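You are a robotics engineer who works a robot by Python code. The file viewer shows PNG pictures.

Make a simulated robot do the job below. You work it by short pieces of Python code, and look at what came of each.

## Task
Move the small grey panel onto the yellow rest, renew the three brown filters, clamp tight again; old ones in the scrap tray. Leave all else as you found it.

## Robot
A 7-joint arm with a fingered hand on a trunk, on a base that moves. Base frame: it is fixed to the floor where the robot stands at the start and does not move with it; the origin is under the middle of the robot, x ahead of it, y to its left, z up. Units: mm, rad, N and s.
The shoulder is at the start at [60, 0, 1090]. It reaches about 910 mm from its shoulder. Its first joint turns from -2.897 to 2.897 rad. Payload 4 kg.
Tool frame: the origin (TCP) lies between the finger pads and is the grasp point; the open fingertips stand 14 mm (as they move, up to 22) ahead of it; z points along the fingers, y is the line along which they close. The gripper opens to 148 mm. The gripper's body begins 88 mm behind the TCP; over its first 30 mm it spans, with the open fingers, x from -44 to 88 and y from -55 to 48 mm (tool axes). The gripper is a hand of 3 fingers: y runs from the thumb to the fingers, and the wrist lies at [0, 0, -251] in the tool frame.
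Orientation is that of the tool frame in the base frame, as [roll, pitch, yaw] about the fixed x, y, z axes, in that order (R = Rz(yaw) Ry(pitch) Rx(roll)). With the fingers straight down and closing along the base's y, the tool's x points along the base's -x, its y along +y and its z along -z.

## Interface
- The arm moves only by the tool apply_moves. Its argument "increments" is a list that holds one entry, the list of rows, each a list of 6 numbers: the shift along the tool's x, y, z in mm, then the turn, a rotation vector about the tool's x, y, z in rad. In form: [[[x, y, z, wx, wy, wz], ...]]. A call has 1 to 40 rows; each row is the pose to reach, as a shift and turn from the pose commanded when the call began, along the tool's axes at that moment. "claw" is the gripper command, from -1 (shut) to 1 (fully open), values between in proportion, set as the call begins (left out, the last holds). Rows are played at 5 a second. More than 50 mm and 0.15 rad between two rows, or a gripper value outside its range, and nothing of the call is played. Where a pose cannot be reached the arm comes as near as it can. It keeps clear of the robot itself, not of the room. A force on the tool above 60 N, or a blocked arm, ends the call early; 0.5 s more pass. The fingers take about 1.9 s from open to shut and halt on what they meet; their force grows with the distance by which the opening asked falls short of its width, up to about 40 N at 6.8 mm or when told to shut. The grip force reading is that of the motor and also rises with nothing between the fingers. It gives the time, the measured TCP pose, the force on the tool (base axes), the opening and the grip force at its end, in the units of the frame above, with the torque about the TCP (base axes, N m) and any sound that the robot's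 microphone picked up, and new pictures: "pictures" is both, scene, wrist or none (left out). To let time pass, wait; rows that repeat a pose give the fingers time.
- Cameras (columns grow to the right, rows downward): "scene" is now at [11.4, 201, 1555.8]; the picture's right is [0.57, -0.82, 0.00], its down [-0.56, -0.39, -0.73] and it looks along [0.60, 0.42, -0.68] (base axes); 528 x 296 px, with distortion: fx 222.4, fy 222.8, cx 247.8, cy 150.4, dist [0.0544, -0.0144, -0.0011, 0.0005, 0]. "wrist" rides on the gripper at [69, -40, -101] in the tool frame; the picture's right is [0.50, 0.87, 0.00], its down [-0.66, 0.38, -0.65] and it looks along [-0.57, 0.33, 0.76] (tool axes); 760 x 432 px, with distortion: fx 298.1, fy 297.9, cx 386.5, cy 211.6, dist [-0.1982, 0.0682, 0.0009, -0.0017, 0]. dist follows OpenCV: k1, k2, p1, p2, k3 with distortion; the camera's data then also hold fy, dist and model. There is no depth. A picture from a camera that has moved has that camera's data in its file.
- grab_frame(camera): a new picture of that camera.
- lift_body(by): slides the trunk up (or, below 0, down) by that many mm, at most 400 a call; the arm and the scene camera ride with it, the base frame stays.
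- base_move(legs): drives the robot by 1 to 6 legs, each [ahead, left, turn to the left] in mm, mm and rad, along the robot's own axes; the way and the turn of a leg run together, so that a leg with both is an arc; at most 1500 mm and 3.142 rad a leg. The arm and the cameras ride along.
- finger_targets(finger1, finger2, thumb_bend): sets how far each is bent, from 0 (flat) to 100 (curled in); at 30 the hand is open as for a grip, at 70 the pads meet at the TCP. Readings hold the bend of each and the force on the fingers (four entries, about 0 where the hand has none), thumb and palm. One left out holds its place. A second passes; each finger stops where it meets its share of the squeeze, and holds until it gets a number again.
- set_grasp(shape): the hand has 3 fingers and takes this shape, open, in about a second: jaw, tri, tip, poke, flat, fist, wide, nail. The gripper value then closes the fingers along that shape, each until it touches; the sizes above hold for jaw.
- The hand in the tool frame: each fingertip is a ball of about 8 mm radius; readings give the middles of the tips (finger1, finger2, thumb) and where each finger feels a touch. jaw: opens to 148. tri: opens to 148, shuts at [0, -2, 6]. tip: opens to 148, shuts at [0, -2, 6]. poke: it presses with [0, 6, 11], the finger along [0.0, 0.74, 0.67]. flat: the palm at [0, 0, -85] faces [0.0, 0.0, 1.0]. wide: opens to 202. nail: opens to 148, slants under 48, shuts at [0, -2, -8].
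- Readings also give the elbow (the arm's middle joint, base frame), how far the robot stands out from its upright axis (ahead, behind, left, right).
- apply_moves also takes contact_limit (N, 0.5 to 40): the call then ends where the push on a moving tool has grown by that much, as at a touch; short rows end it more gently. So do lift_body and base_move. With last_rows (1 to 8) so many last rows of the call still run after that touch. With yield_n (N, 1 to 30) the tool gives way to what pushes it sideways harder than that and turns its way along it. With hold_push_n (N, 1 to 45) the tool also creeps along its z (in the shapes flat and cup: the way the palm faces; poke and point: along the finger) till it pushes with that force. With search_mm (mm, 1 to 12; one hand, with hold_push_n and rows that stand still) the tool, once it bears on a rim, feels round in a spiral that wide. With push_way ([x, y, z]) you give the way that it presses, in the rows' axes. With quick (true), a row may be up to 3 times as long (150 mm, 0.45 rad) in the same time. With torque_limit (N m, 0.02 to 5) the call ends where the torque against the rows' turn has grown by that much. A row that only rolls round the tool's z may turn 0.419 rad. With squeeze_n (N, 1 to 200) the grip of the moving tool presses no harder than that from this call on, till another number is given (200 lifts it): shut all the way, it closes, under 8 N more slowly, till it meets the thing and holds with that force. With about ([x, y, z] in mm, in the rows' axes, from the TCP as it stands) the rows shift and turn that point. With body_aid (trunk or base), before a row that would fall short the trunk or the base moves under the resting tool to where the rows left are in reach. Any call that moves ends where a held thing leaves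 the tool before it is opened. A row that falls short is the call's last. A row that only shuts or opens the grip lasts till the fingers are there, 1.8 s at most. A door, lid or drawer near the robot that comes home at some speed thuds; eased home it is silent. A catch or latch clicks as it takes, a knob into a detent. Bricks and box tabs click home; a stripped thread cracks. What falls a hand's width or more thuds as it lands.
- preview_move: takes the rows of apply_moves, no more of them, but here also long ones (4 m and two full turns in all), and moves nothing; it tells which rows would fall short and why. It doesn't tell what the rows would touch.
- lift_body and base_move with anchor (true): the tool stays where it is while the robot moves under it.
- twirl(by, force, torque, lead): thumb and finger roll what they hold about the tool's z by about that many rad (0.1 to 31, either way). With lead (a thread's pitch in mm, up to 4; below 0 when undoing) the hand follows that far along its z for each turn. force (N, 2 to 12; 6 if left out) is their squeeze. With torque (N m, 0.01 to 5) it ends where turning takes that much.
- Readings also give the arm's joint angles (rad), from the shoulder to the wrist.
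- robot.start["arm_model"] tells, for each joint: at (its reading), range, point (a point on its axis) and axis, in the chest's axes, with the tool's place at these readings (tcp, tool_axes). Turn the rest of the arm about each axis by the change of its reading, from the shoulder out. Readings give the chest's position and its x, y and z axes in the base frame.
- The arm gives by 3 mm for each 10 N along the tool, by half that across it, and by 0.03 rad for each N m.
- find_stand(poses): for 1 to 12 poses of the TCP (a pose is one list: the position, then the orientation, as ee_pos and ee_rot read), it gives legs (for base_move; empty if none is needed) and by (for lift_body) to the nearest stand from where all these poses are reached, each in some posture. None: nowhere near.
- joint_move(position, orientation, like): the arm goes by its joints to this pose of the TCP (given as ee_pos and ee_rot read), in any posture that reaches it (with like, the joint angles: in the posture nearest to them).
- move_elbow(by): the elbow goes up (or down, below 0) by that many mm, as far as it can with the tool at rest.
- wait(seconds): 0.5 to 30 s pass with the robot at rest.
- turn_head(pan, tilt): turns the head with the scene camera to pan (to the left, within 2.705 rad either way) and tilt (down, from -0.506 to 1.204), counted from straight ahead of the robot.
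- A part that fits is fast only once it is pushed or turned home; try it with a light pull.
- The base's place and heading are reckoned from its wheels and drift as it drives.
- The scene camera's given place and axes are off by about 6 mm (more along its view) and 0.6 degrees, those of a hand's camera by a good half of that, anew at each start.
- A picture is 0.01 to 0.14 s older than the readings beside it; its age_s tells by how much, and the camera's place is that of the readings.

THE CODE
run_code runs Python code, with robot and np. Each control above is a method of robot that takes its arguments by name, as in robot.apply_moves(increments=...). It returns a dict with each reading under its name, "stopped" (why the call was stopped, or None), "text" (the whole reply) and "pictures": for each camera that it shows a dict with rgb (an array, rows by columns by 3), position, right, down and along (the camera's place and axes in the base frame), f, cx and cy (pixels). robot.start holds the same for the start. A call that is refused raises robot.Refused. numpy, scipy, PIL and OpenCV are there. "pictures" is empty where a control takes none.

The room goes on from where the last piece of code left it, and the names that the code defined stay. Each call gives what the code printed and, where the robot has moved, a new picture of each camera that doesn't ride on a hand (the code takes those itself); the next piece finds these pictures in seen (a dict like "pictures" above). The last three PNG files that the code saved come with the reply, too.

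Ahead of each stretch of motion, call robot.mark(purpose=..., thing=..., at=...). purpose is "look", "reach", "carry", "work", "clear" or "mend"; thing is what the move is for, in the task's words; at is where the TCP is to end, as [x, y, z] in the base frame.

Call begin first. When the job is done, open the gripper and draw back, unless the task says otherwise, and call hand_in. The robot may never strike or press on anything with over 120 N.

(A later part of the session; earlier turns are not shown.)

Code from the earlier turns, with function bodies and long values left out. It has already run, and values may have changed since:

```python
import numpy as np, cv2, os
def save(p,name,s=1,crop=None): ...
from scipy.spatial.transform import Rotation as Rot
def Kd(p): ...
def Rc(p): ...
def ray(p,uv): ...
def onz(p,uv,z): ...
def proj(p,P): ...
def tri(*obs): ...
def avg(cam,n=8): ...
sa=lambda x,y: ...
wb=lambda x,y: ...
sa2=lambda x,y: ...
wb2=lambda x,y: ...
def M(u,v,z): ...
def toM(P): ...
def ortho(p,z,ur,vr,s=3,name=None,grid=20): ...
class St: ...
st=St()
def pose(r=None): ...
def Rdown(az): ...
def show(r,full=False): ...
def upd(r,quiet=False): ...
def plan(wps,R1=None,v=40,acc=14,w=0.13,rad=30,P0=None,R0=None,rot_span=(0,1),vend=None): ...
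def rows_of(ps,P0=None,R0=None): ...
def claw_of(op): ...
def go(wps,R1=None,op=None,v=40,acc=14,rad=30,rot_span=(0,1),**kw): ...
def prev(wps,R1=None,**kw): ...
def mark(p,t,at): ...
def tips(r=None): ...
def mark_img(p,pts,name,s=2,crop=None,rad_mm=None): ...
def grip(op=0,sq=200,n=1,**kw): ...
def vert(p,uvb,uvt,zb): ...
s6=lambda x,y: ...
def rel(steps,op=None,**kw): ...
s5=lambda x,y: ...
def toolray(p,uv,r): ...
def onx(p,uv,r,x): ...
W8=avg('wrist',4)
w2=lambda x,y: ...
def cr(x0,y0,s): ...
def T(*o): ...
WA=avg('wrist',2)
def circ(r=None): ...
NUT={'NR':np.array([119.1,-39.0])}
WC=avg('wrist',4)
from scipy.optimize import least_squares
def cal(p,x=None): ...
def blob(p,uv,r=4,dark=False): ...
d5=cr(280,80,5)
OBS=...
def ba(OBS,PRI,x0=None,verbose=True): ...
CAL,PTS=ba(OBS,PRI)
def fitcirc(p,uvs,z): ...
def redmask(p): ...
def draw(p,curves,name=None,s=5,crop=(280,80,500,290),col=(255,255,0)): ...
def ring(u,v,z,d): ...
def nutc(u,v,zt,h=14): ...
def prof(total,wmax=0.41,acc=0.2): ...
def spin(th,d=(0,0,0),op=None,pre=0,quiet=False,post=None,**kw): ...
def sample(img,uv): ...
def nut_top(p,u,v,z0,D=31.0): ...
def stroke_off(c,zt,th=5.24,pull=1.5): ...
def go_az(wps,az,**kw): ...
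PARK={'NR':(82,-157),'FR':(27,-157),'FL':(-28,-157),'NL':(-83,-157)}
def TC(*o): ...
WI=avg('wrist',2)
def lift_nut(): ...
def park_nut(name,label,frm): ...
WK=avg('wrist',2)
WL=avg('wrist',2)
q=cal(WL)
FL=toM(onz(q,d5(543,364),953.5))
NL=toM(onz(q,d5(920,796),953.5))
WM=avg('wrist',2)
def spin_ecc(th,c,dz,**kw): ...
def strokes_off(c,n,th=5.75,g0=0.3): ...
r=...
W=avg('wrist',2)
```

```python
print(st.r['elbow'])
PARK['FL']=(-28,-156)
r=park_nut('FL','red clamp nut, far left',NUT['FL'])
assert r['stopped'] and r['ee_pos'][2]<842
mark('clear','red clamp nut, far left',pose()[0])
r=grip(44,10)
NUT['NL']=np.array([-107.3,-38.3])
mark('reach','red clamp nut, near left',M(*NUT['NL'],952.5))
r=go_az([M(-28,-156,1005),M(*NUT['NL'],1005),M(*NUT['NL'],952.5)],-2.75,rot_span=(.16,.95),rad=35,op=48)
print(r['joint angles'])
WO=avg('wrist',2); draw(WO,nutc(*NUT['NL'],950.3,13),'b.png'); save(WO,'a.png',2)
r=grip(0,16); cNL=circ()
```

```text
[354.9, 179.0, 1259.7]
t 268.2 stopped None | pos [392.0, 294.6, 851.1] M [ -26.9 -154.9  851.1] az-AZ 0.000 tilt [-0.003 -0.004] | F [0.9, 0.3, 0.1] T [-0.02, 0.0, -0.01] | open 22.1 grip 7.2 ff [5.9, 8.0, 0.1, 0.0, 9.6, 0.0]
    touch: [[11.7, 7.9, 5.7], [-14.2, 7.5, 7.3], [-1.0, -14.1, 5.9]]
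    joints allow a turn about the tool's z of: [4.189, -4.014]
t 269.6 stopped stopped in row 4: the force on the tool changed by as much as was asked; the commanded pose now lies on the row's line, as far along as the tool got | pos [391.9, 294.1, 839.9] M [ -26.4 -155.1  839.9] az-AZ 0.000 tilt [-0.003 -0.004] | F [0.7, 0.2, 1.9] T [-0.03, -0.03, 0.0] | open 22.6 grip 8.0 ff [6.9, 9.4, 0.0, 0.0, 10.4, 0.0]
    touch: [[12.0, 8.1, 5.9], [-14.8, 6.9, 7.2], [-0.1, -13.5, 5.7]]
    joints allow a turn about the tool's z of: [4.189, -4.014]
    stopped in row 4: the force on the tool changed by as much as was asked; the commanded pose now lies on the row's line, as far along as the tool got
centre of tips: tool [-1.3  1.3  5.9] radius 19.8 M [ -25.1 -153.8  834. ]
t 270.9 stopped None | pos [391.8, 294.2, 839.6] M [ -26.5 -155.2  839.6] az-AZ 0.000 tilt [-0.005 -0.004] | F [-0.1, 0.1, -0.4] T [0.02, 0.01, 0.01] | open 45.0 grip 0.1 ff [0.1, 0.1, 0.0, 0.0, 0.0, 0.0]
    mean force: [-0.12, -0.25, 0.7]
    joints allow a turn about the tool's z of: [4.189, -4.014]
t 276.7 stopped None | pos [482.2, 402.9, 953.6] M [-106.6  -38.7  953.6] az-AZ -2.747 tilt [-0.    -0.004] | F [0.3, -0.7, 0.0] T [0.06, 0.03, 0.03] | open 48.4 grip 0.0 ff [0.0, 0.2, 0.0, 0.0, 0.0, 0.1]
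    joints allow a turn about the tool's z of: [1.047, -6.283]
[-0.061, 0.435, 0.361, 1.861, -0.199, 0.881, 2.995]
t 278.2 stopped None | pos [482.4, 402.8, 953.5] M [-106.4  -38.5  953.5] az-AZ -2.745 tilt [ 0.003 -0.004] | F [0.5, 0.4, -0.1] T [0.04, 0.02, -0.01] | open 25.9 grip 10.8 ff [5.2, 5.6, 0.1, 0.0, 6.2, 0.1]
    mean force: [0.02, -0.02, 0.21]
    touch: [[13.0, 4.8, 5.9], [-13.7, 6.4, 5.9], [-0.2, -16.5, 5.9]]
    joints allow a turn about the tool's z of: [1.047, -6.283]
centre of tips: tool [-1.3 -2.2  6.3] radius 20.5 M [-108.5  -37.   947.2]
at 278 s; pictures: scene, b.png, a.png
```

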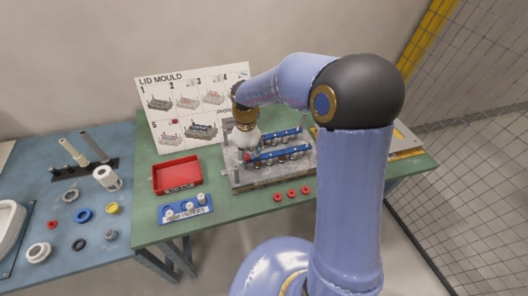

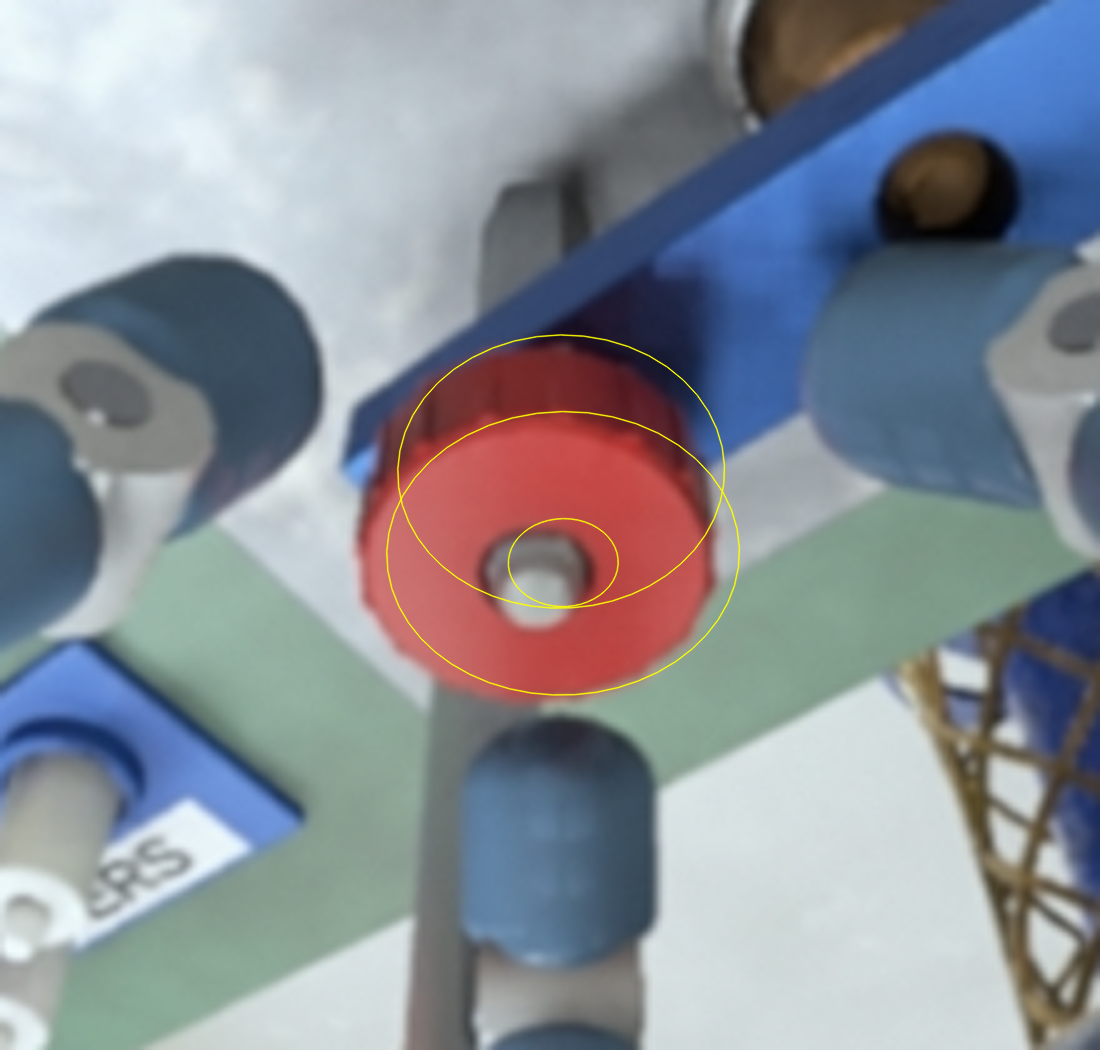

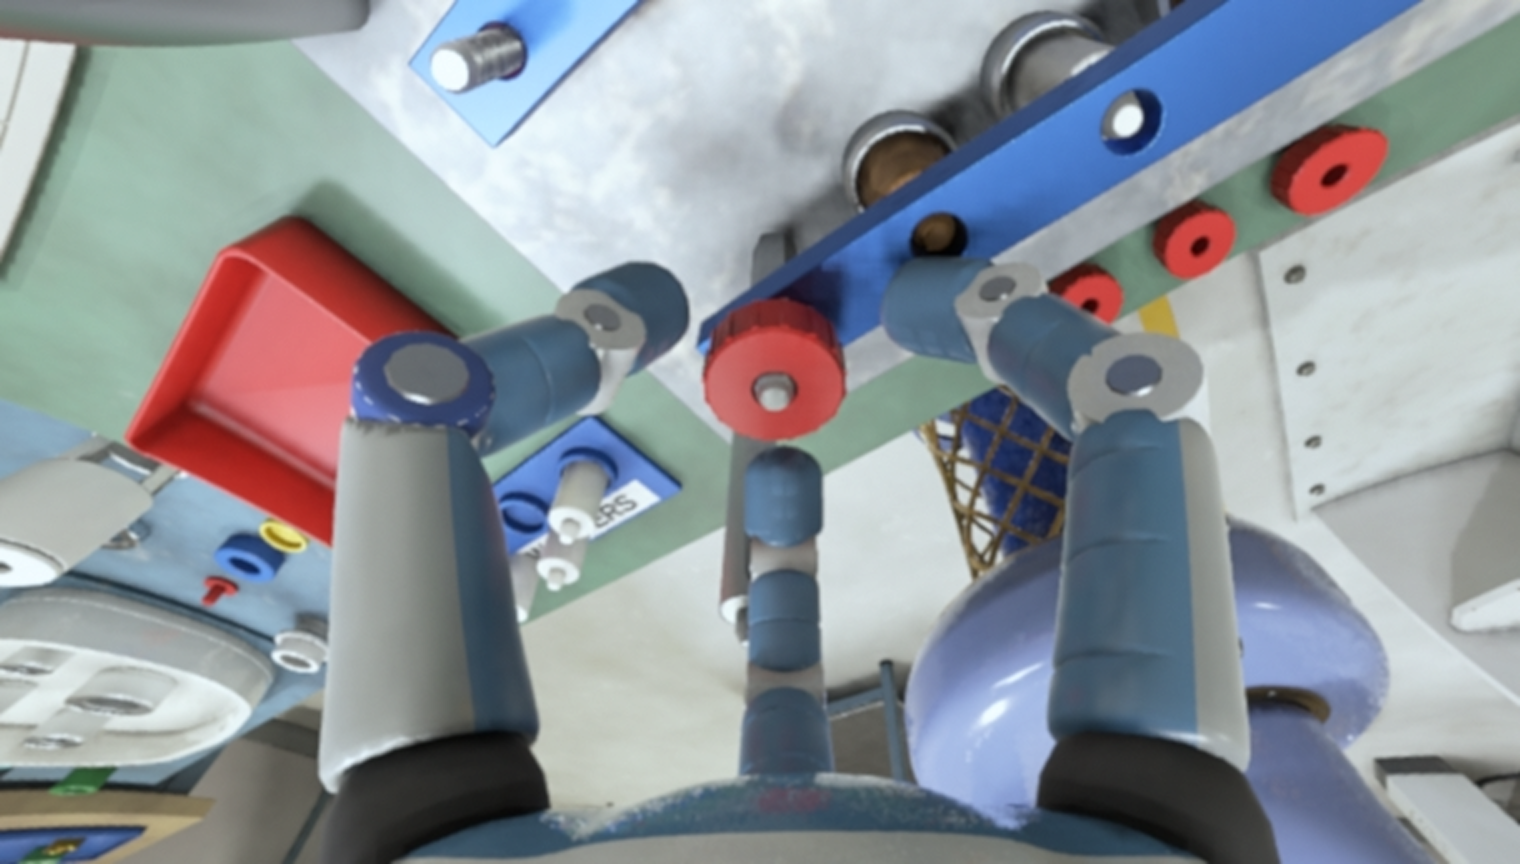

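```python
NUT['NL']=np.array([-108.5,-37.2])
mark('work','red clamp nut, near left',M(*NUT['NL'],958))
r=spin_ecc(-5.75,cNL,0.8); st.az=3.0
assert not r['stopped']
r=strokes_off(NUT['NL'],4,g0=.7)
if not r['stopped']:
    mark('carry','red clamp nut, near left',M(*NUT['NL'],980))
    r=lift_nut()
W=avg('wrist',2); WP=W; save(W,'a.png',2)
```

```text
t 282.1 stopped None | pos [481.1, 404.0, 953.1] M [-107.9  -39.4  953.1] az-AZ 3.000 tilt [0.003 0.002] | F [-1.8, -3.3, 0.2] T [-0.06, 0.03, -0.01] | open 25.1 grip 15.3 ff [13.9, 13.7, 0.1, 0.0, 14.8, 0.0]
    touch: [[12.1, 5.9, 5.3], [-12.8, 6.9, 4.9], [-0.2, -15.7, 5.5]]
    joints allow a turn about the tool's z of: [6.283, -1.047]
t 290.9 None open pose [-110.9  -37.5  953.6] end [-110.6  -37.8  955.7] F [0.9, 3.3, 0.6] Tz -0.04 open 27.6 nut top 956.3
t 299.5 None open pose [-108.   -37.   954.1] end [-109.9  -37.   954.4] F [-1.3, 0.3, 0.1] Tz -0.01 open 27.6 nut top 955.2
t 308.3 None open pose [-109.7  -37.1  954.6] end [-109.6  -36.4  957. ] F [-1.3, 3.0, -2.0] Tz -0.02 open 26.2 nut top 956.1
t 316.9 None open pose [-108.6  -39.5  957.3] end [-107.4  -39.1  959.2] F [2.1, -0.9, -0.4] Tz 0.02 open 27.1 nut top 959.4
t 318.5 stopped None | pos [481.7, 403.5, 980.2] M [-107.3  -39.   980.2] az-AZ 2.999 tilt [ 0.002 -0.002] | F [0.8, 0.4, -1.4] T [0.02, 0.01, -0.06] | open 25.6 grip 9.8 ff [8.9, 9.7, 0.0, 0.0, 6.4, 0.0]
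    touch: [[11.5, 10.0, 6.4], [-13.0, 9.5, 5.9], [-1.5, -13.8, 5.0]]
    joints allow a turn about the tool's z of: [5.934, -1.047]
centre of tips: tool [-1.6  0.5  5.7] radius 20.0 M [-108.9  -39.3  974.5]
at 318 s; pictures: scene, a.png
```

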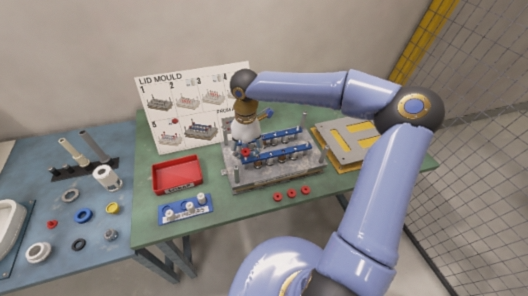

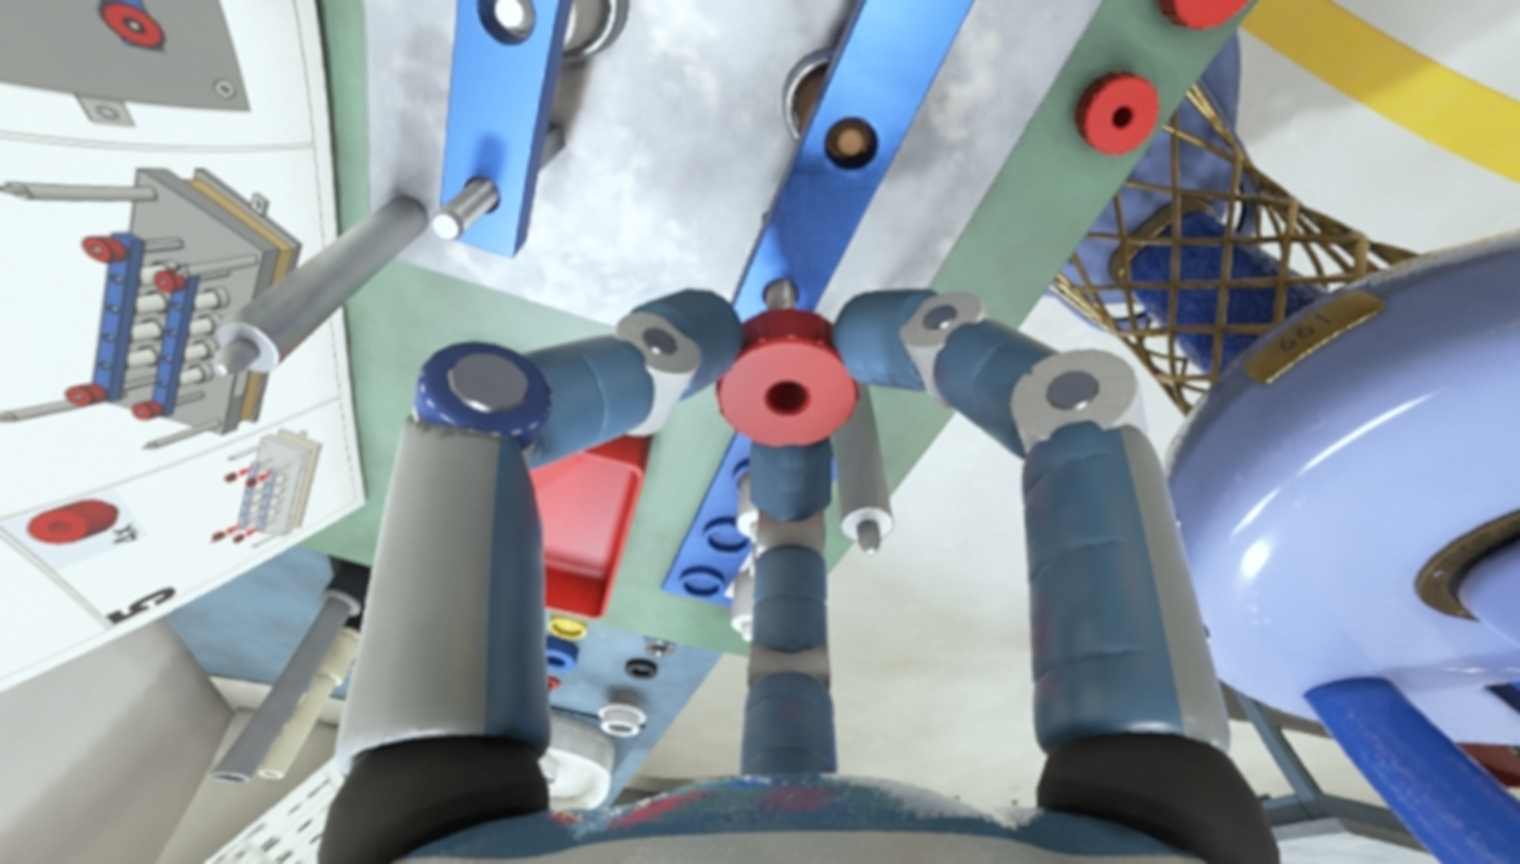

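```python
PARK['NL']=(-80,-156)
r=park_nut('NL','red clamp nut, near left',NUT['NL'])
assert r['stopped'] and r['ee_pos'][2]<842
mark('clear','red clamp nut, near left',pose()[0])
r=grip(44,10)
BARC={'N':(NUT['NL']+NUT['NR'])/2,'F':(NUT['FL']+NUT['FR'])/2}; print(BARC,PARK)
mark('reach','blue clamp bar, near',M(*BARC['N'],941))
r=go_az([M(-80,-156,900),M(-40,-120,985),M(5.3,-38.6,1000),M(5.3,-38.6,975)],0,rad=35)
WQ=avg('wrist',3); save(WQ,'a.png',2); ortho(cal(WQ),936.5,(-80,180),(-80,90),5,'b.png',grid=10);
```

```text
t 325.3 stopped None | pos [377.6, 345.8, 848.8] M [ -80.  -154.8  848.8] az-AZ 0.002 tilt [0.003 0.001] | F [-0.2, 0.4, 0.6] T [0.0, 0.0, 0.01] | open 27.7 grip 9.9 ff [9.1, 10.8, 0.0, 0.0, 6.4, 0.1]
    touch: [[11.2, 10.2, 4.8], [-13.3, 9.7, 5.9], [-2.1, -13.1, 5.1]]
    joints allow a turn about the tool's z of: [4.014, -4.189]
t 326.9 stopped stopped in row 5: the force on the tool changed by as much as was asked; the commanded pose now lies on the row's line, as far along as the tool got | pos [378.7, 346.4, 836.9] M [ -80.3 -153.6  836.9] az-AZ 0.002 tilt [ 0.004 -0.001] | F [0.6, 0.2, 0.9] T [-0.04, -0.03, 0.0] | open 28.6 grip 10.0 ff [9.4, 11.4, 0.0, 0.1, 6.6, 0.0]
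    touch: [[11.3, 10.4, 4.9], [-12.6, 9.6, 5.2], [-1.7, -14.2, 4.2]]
    joints allow a turn about the tool's z of: [4.014, -4.189]
    stopped in row 5: the force on the tool changed by as much as was asked; the commanded pose now lies on the row's line, as far along as the tool got
centre of tips: tool [-2.1  1.3  4.6] radius 20.1 M [ -78.2 -152.3  832.3]
t 328.1 stopped None | pos [378.6, 346.4, 836.6] M [ -80.3 -153.7  836.6] az-AZ 0.002 tilt [0.003 0.001] | F [-0.6, 0.1, 0.0] T [-0.01, 0.01, -0.04] | open 43.2 grip 0.1 ff [0.0, 0.1, 0.1, 0.0, 0.0, 0.1]
    mean force: [-0.02, -0.04, 0.72]
    joints allow a turn about the tool's z of: [4.014, -4.189]
{'N': array([  5.3, -38.1]), 'F': array([ 6.1, 45.5])} {'NR': (81.9, -155.2), 'FR': (np.float64(27.4), np.float64(-155.3)), 'FL': (np.float64(-25.1), np.float64(-153.8)), 'NL': (np.float64(-78.2), np.float64(-152.3))}
t 330.6 stopped None | pos [509.7, 296.7, 976.3] M [  3.1 -41.  976.3] az-AZ 0.002 tilt [0.002 0.   ] | F [0.5, -0.4, 0.6] T [-0.03, -0.03, 0.02] | open 44.0 grip 0.1 ff [0.0, 0.1, 0.0, 0.0, 0.0, 0.1]
    joints allow a turn about the tool's z of: [3.142, -3.665]
at 331 s; pictures: scene, a.png, b.png
```

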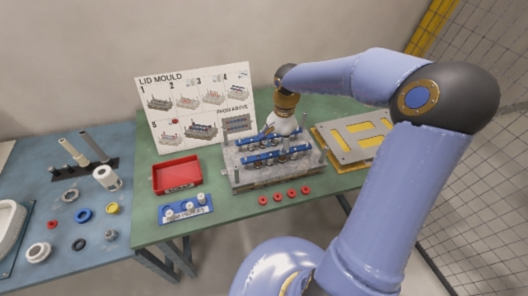

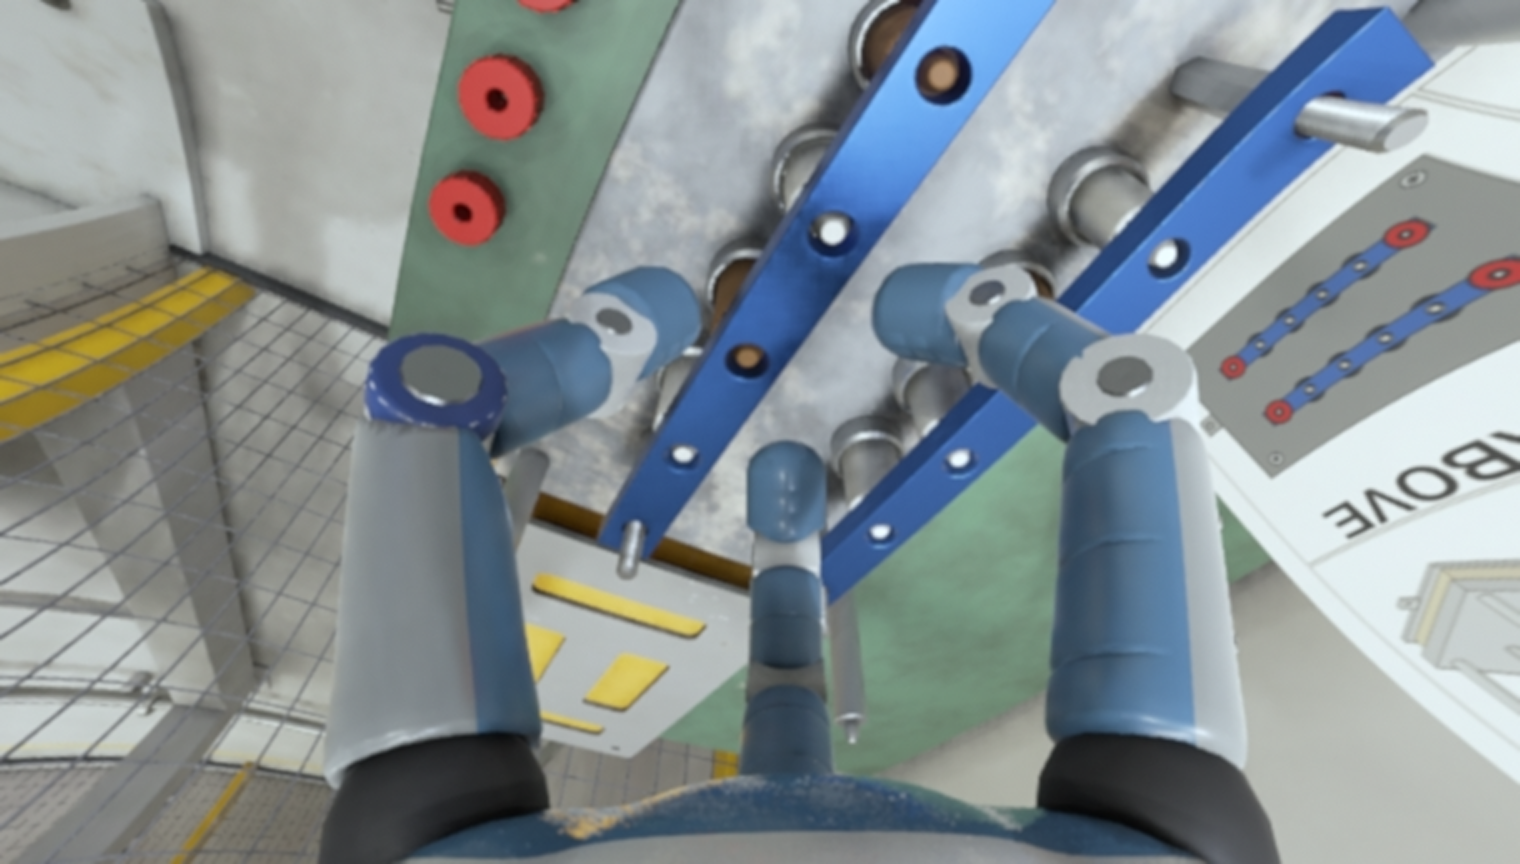

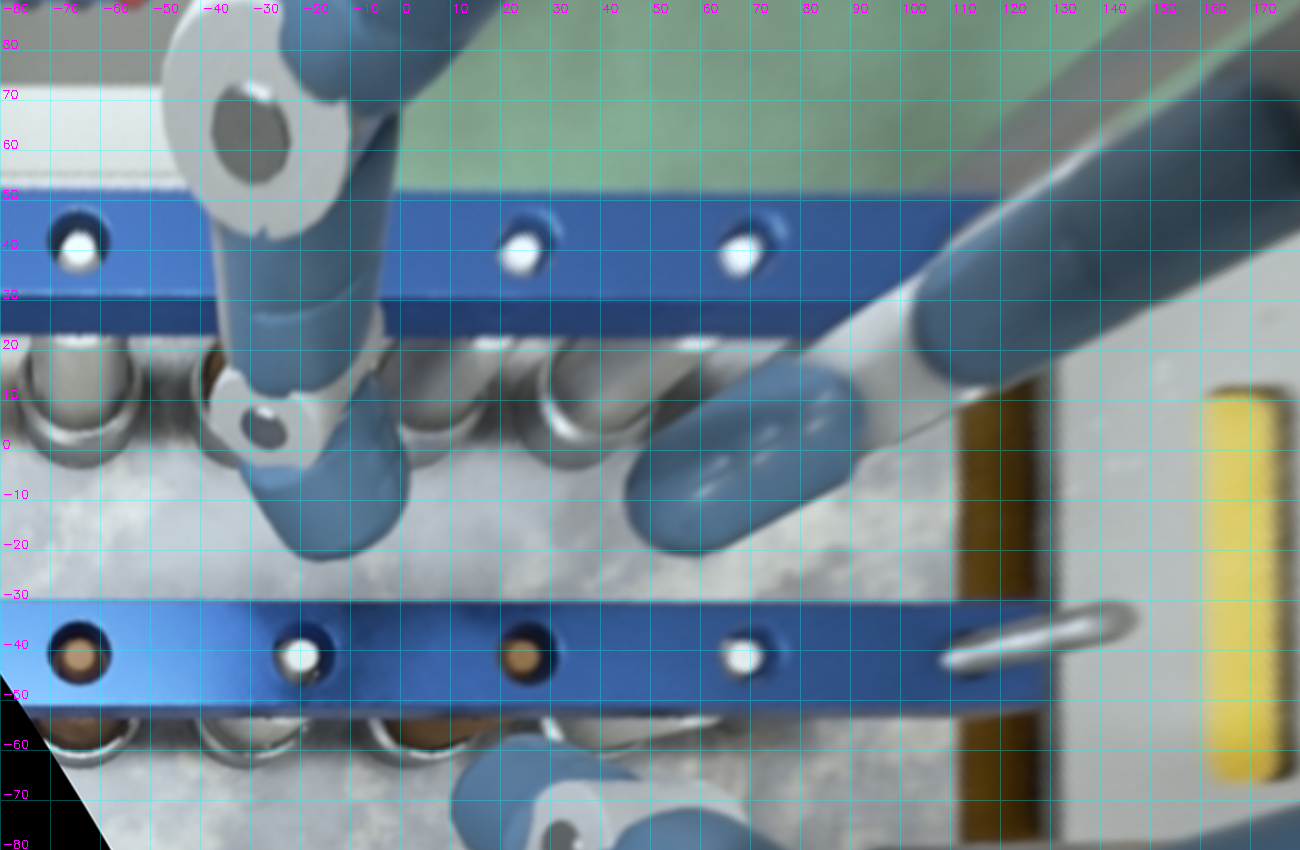

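```python
def B(p,x,y,r=6): return (p,blob(p,w2(x,y),r))
def P2(p,x,y): return (p,np.array(w2(x,y)))
def P5(p,x,y): return (p,np.array(d5(x,y)))
OBS={k:v for k,v in OBS.items() if not k.startswith('o_')}
OBS['studNR']+=[P2(WQ,627,570),P2(WI,1030,533)]
OBS['pinNR']+=[P2(WI,1288,569)]
OBS['b4']+=[B(WQ,880,531),B(WI,689,444,8)]
OBS['f4']+=[B(WQ,682,454),B(WI,904,549,7)]
OBS['b3']=[B(WQ,959,458),B(WI,620,527,7),B(WC,546,556,7)]
OBS['b2']=[B(WI,569,590,5),B(WC,574,624,5)]
OBS['b1']=[B(WQ,1164,256,8),B(WI,534,637,5),B(WC,598,675,5),(WL,blob(WL,d5(870,44),9)),P5(WM,993,193)]
OBS['f1']=[B(WQ,941,74,10),B(WI,702,691,4),B(WP,849,141,9),P2(WO,935,232)]
OBS['f2']=[B(WQ,833,231,9),B(WO,1127,120,10)]
OBS['studFR']=[P5(WI,555,587),P2(W8,968,239)]
OBS['studFL']=[P2(WQ,1402,130),B(WO,449,68,12),B(WP,446,226,9),P5(WL,543,364),P5(WM,587,600),P2(WC,611,750)]
OBS['studNL']=[P5(WO,535,599),P5(WL,920,796),P2(WI,655,753)]
OBS['pinFR']=[P2(WQ,852,741),P2(WI,684,106),P2(WA,1256,590)]
def ba(OBS,PRI,sp=.8,sr=2.5,verbose=True):
    names=list(OBS); ims=[]
    for k in names:
        for p,uv in OBS[k]:
            if not any(p is q for q in ims): ims.append(p)
    idx={k:[[p is t for t in ims].index(True) for p,uv in OBS[k]] for k in names}
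    X0=np.array([tri(*[(cal(p),uv) for p,uv in OBS[k]])[0] if len(OBS[k])>1 else PRI[k][0] for k in names])
    Rs=[Rc(p) for p in ims]; sc=np.array([1,1,1,.001,.001,.001])
    K,d=Kd(ims[0])
    I=np.array([i for k in names for i in idx[k]]); J=np.array([j for j,k in enumerate(names) for i in idx[k]]); UV=np.array([uv for k in names for p,uv in OBS[k]])
    def rp(z):
        x=z[:6]*sc; X=z[6:6+3*len(names)].reshape(-1,3); E=z[6+3*len(names):].reshape(-1,6)*sc+x
        O=np.array([p['position']+R@e[:3] for p,R,e in zip(ims,Rs,E)]); RR=np.array(Rs)@Rot.from_rotvec(E[:,3:]).as_matrix()
        Xc=np.einsum('ni,nij->nj',X[J]-O[I],RR[I])
        return cv2.projectPoints(Xc,np.zeros(3),np.zeros(3),K,d)[0][:,0]-UV,X
    def res(z):
        e,X=rp(z); E=z[6+3*len(names):].reshape(-1,6)
        o=[z[:3]/2.5,z[3:6]/5,(E/[sp,sp,sp,sr,sr,sr]).ravel(),e.ravel()/.4]
        for k,P in zip(names,X):
            if k in PRI: o.append((P-PRI[k][0])/PRI[k][1])
        for grp,s in ((('studNR','studFR','studFL','studNL'),.15),(('b1','b2','b3','b4','f1','f2','f4'),.25)):
            zz=np.array([X[names.index(k)][2] for k in grp if k in names]); o.append((zz-zz.mean())/s)
        return np.concatenate(o)
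    s=least_squares(res,np.r_[CAL*[1,1,1,1000,1000,1000],X0.ravel(),np.zeros(6*len(ims))],loss='soft_l1')
    cov=np.linalg.inv(s.jac.T@s.jac); x=s.x[:6]*sc
    print('cal',s.x[:6].round(2),'sd',np.sqrt(np.diag(cov))[:6].round(2),'cost',round(s.cost,1))
    e,X=rp(s.x)
    if verbose:
        for j,k in enumerate(names): print(k,toM(X[j]),np.abs(e[J==j]).max(1).round(1))
        print(s.x[6+3*len(names):].reshape(-1,6).round(1))
    return x,dict(zip(names,X))
sd=np.array([.8,.8,100])
PRI={'studNR':(M(119.3,-39.3,953),sd),'studFR':(M(119.8,45.2,953),sd),'studFL':(M(-107.2,45.7,953),sd),'studNL':(M(-108.5,-37,953),sd)}
CAL2,PTS=ba(OBS,PRI)
```

```text
cal [-1.71 -0.12 -0.14 -7.69 -6.93  5.35] sd [0.5  1.68 1.92 2.7  2.88 2.46] cost 42.9
studNR [119.7 -39.  954.7] [0.4 0.3 0.9 0.3 1.4 2.1]
pinNR [163.1 -85.3 978.2] [0.3 0.2 0.1 0.2]
shNR [163.6 -85.5 968.1] [0.1 0.2 0.1]
b4 [ 75.1  45.1 932.3] [0.1 0.1 0.1 0.4 0.1]
f4 [ 74.5 -38.6 932.3] [0.1 0.1 0.1 0.4 0.7]
hN [262.7 -84.2 863.2] [0.1 0.3 0.1]
hF [261.8  90.6 864.6] [0.1 0.  0. ]
b3 [ 29.   45.3 932.4] [0.2 0.1 0.1]
b2 [-16.4  45.7 932.2] [0.3 0.2]
b1 [-63.   46.1 932.3] [0.2 0.1 0.6 0.2 0.1]
f1 [-63.6 -37.6 932.1] [0.3 0.6 0.2 1.1]
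f2 [-17.7 -38.3 932.3] [0.1 0.1]
studFR [119.2  44.2 954.8] [0.1 0.3]
studFL [-108.3   46.2  954.8] [0.3 0.2 0.2 0.2 0.1 1.6]
studNL [-108.9  -38.1  954.7] [0.4 0.3 2. ]
pinFR [164.4  90.2 979.2] [0.1 0.1 0.1]
[[-0.2 -0.3 -0.  -0.6 -0.4 -0. ]
 [-0.3  0.2 -1.2  1.2 -0.2 -0.9]
 [ 0.1  0.7 -0.   0.   0.4  2.7]
 [-0.9  0.3 -0.7 -0.3  0.2 -0.8]
 [ 0.3  0.6  0.3 -1.4 -0.8 -1.1]
 [-0.1 -1.   0.8  0.3 -0.6 -1.1]
 [ 0.3  0.  -0.7 -0.4  0.4  1.6]
 [-0.   0.   1.  -0.3 -0.3 -0. ]
 [ 0.  -1.2  2.   0.3  0.   0.8]
 [ 0.4  0.  -0.6  0.   0.2  0.6]]
at 331 s; pictures: none, as the robot has not moved
```

```python
CAL=CAL2
STUD={k:toM(PTS['stud'+k])[:2] for k in ('NR','FR','FL','NL')}; STUD['FR']=np.array([119.9,44.8])
FIL={'f1':(-63.6,-37.8),'f2':(-17.6,-38.1),'f3':(28.4,-38.4),'f4':(74.5,-38.6),'b1':(-63,46.1),'b2':(-16.8,45.7),'b3':(29.1,45.4),'b4':(75.1,45.1)}
mark('reach','blue clamp bar, near',M(5.4,-38.9,938))
r=go_az([M(4.5,-38.5,972),M(4.7,-38.5,938.3)],-0.006,op=84,contact_limit=5)
WR=avg('wrist',3); ortho(cal(WR),934.5,(-80,180),(-80,90),5,'b.png',grid=10); save(WR,'a.png',2)
```

```text
t 332.5 stopped None | pos [513.6, 294.0, 936.6] M [  6.8 -38.  936.6] az-AZ -0.008 tilt [-0.002 -0.002] | F [-0.1, -0.4, 0.4] T [0.0, 0.01, 0.02] | open 83.5 grip 0.0 ff [0.1, 0.1, 0.1, 0.0, 0.0, 0.0]
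    joints allow a turn about the tool's z of: [4.014, -3.665]
at 333 s; pictures: scene, b.png, a.png
```

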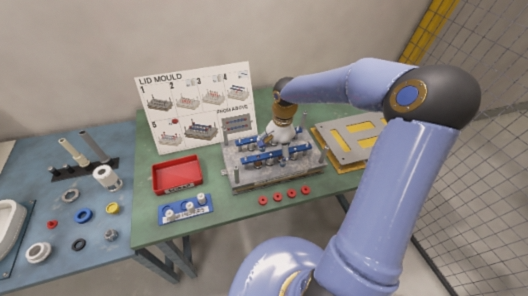

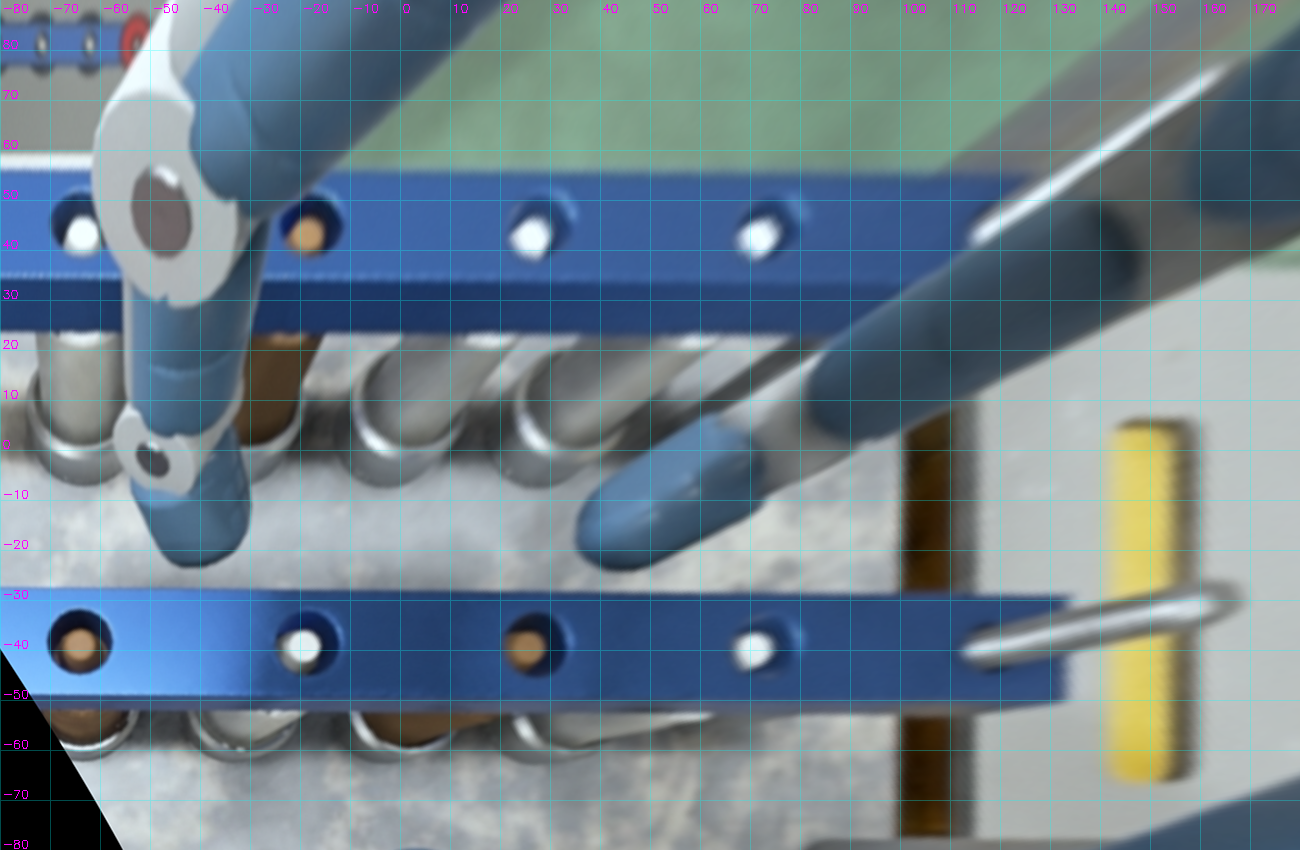

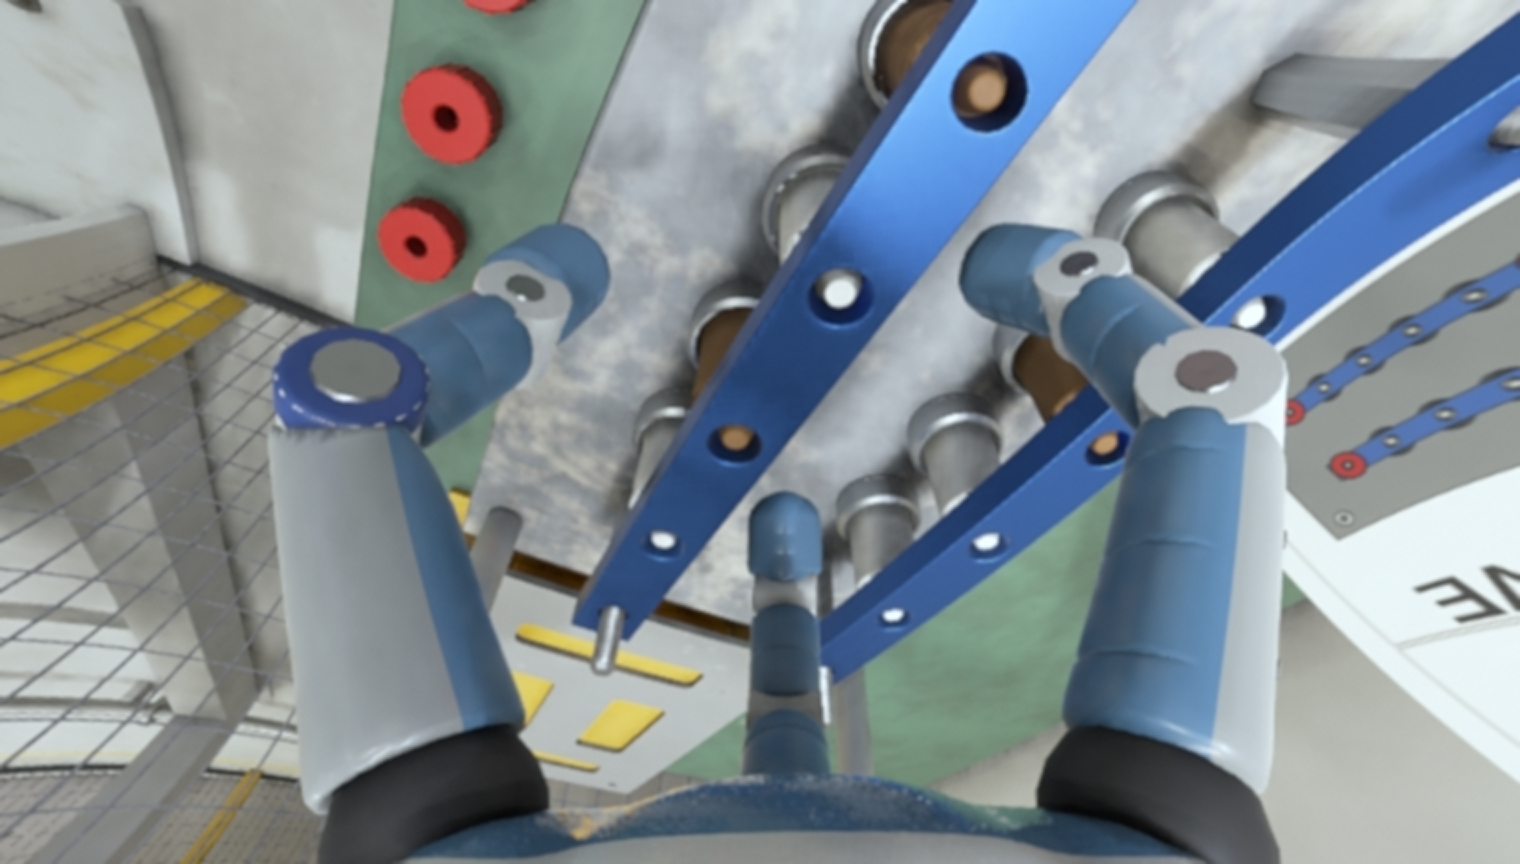

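```python
r=upd(robot.finger_targets(finger1=58,finger2=58,thumb_bend=75)); print(r['fingertips'],r['bend'])
WS=avg('wrist',3); save(WS,'a.png',2)
```

```text
t 333.8 stopped None | pos [513.8, 294.0, 936.6] M [  6.8 -37.8 936.6] az-AZ -0.008 tilt [-0.    -0.001] | F [1.1, 0.0, 0.2] T [0.02, 0.03, -0.01] | open 39.9 grip 0.4 ff [0.2, 0.3, 0.1, 0.1, 0.0, 0.0]
    mean force: [-0.17, -0.05, 0.03]
    touch: [-, [-28.3, 9.5, 6.4], -]
[[29.2, 15.8, 6.3], [-28.3, 16.4, 6.1], [-0.5, -29.5, 8.4]] [57.0, 57.0, 61.0]
at 334 s; pictures: scene, a.png
```

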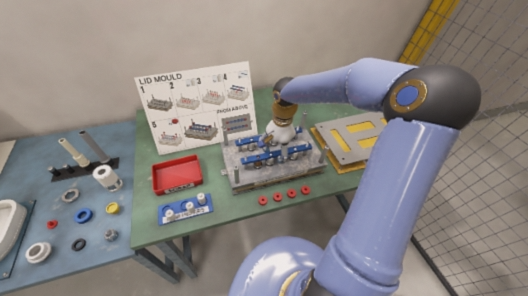

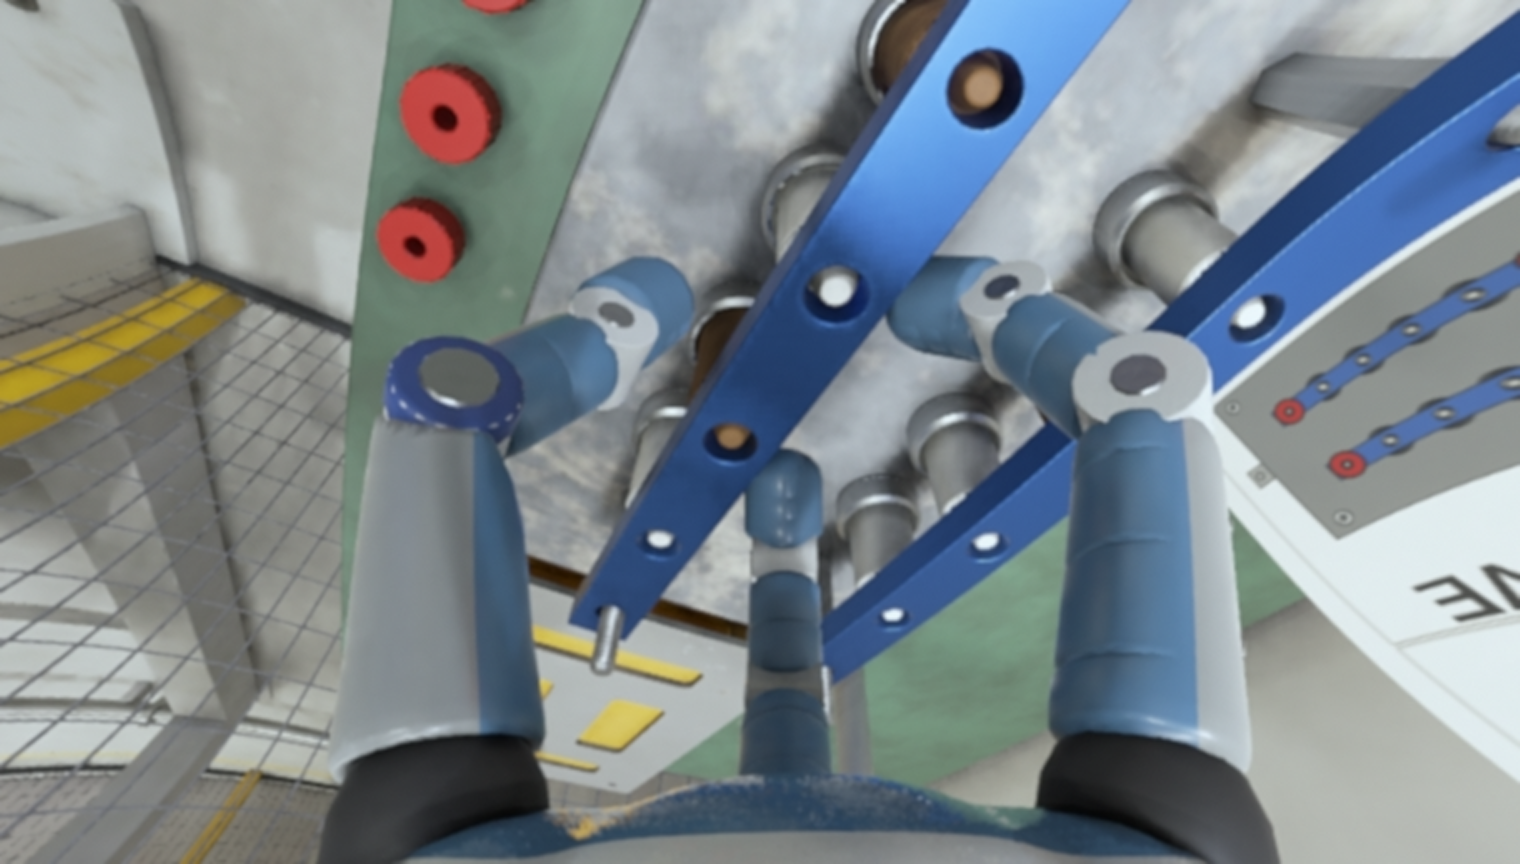

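```python
r=upd(robot.wait(seconds=1.0)); print(r['fingertips'],r['bend'])
WS=avg('wrist',3); save(WS,'a.png',2)
```

```text
t 334.8 stopped None | pos [513.6, 294.1, 936.4] M [  6.7 -38.  936.4] az-AZ -0.008 tilt [-0.001  0.001] | F [0.4, -1.0, -0.1] T [0.05, 0.0, 0.01] | open 29.0 grip 5.0 ff [2.1, 2.7, 0.0, 0.1, 4.8, 0.0]
    mean force: [-0.04, 0.04, 0.01]
    touch: [[27.7, 11.2, 5.9], [-28.4, 11.4, 5.9], [-0.1, -11.2, 6.7]]
[[27.7, 16.2, 7.0], [-28.0, 17.0, 6.1], [-0.8, -16.8, 6.6]] [57.0, 57.0, 67.0]
at 335 s; pictures: scene, a.png
```

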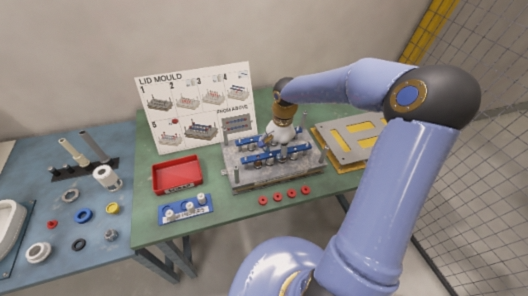

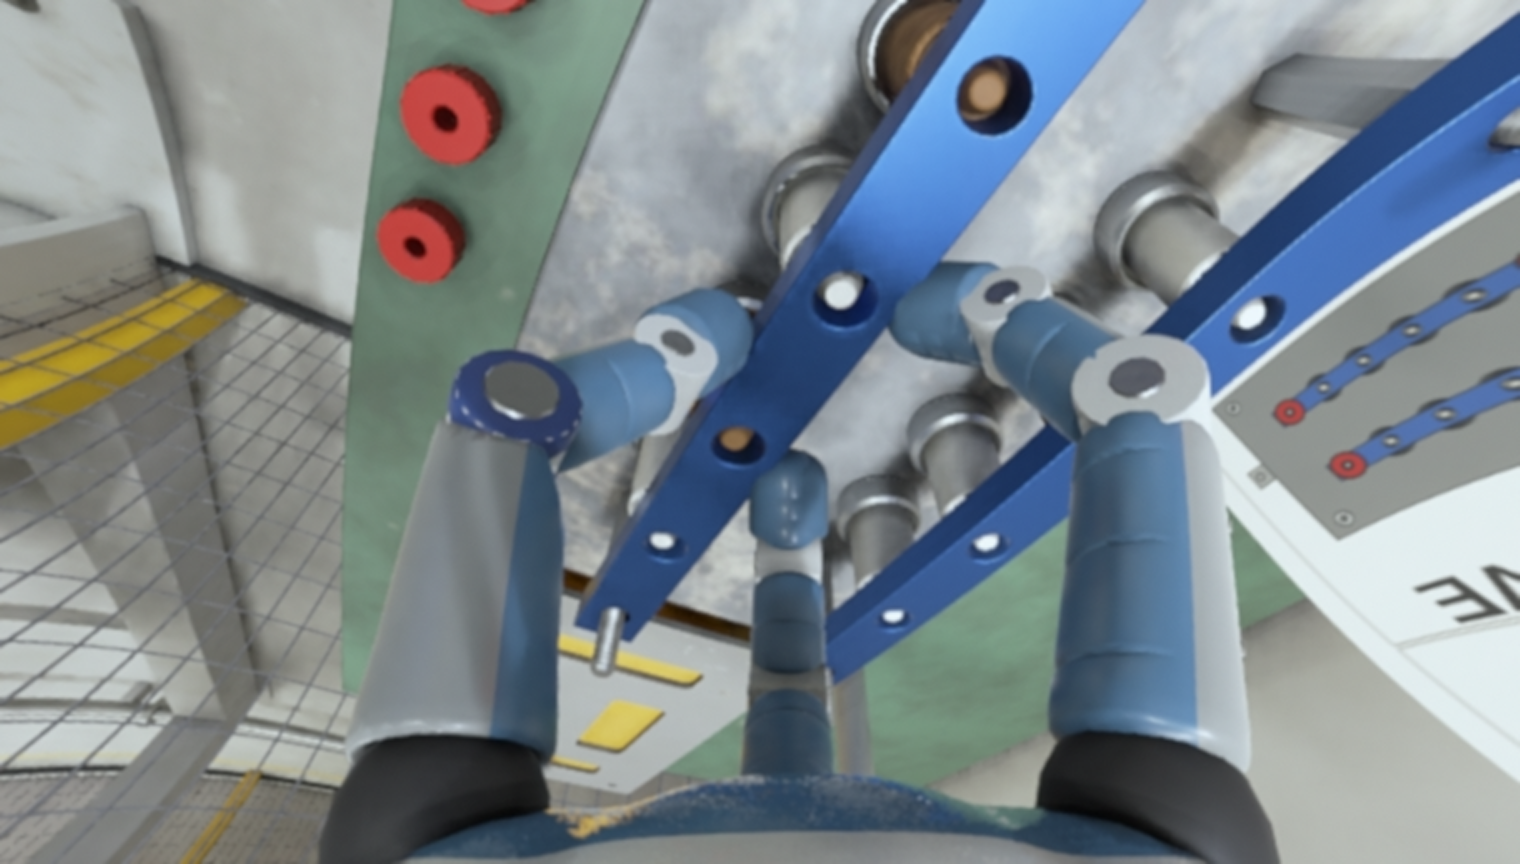

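```python
GB={'N':dict(st.r)}
mark('carry','blue clamp bar, near',M(6.7,-38,975))
r=rel([(0,0,2),(0,0,6),(0,0,12),(0,0,20),(0,0,28),(0,0,36)],contact_limit=8); print(r['fingertips'],r['bend'])
WT=avg('wrist',3); save(WT,'a.png',2)
```

```text
t 336.8 stopped None | pos [516.3, 294.0, 973.4] M [  7.5 -35.4 973.4] az-AZ -0.008 tilt [-0.    -0.001] | F [-0.6, 0.1, -1.6] T [0.01, 0.03, -0.01] | open 28.9 grip 5.5 ff [3.1, 2.9, 0.1, 0.0, 6.1, 0.0]
    touch: [[27.3, 8.5, 6.4], [-27.5, 8.7, 6.9], [-0.9, -12.6, 8.5]]
    joints allow a turn about the tool's z of: [3.142, -3.665]
[[28.4, 15.3, 6.1], [-27.4, 14.6, 5.5], [0.2, -19.2, 7.8]] [57.0, 57.0, 66.0]
at 337 s; pictures: scene, a.png
```

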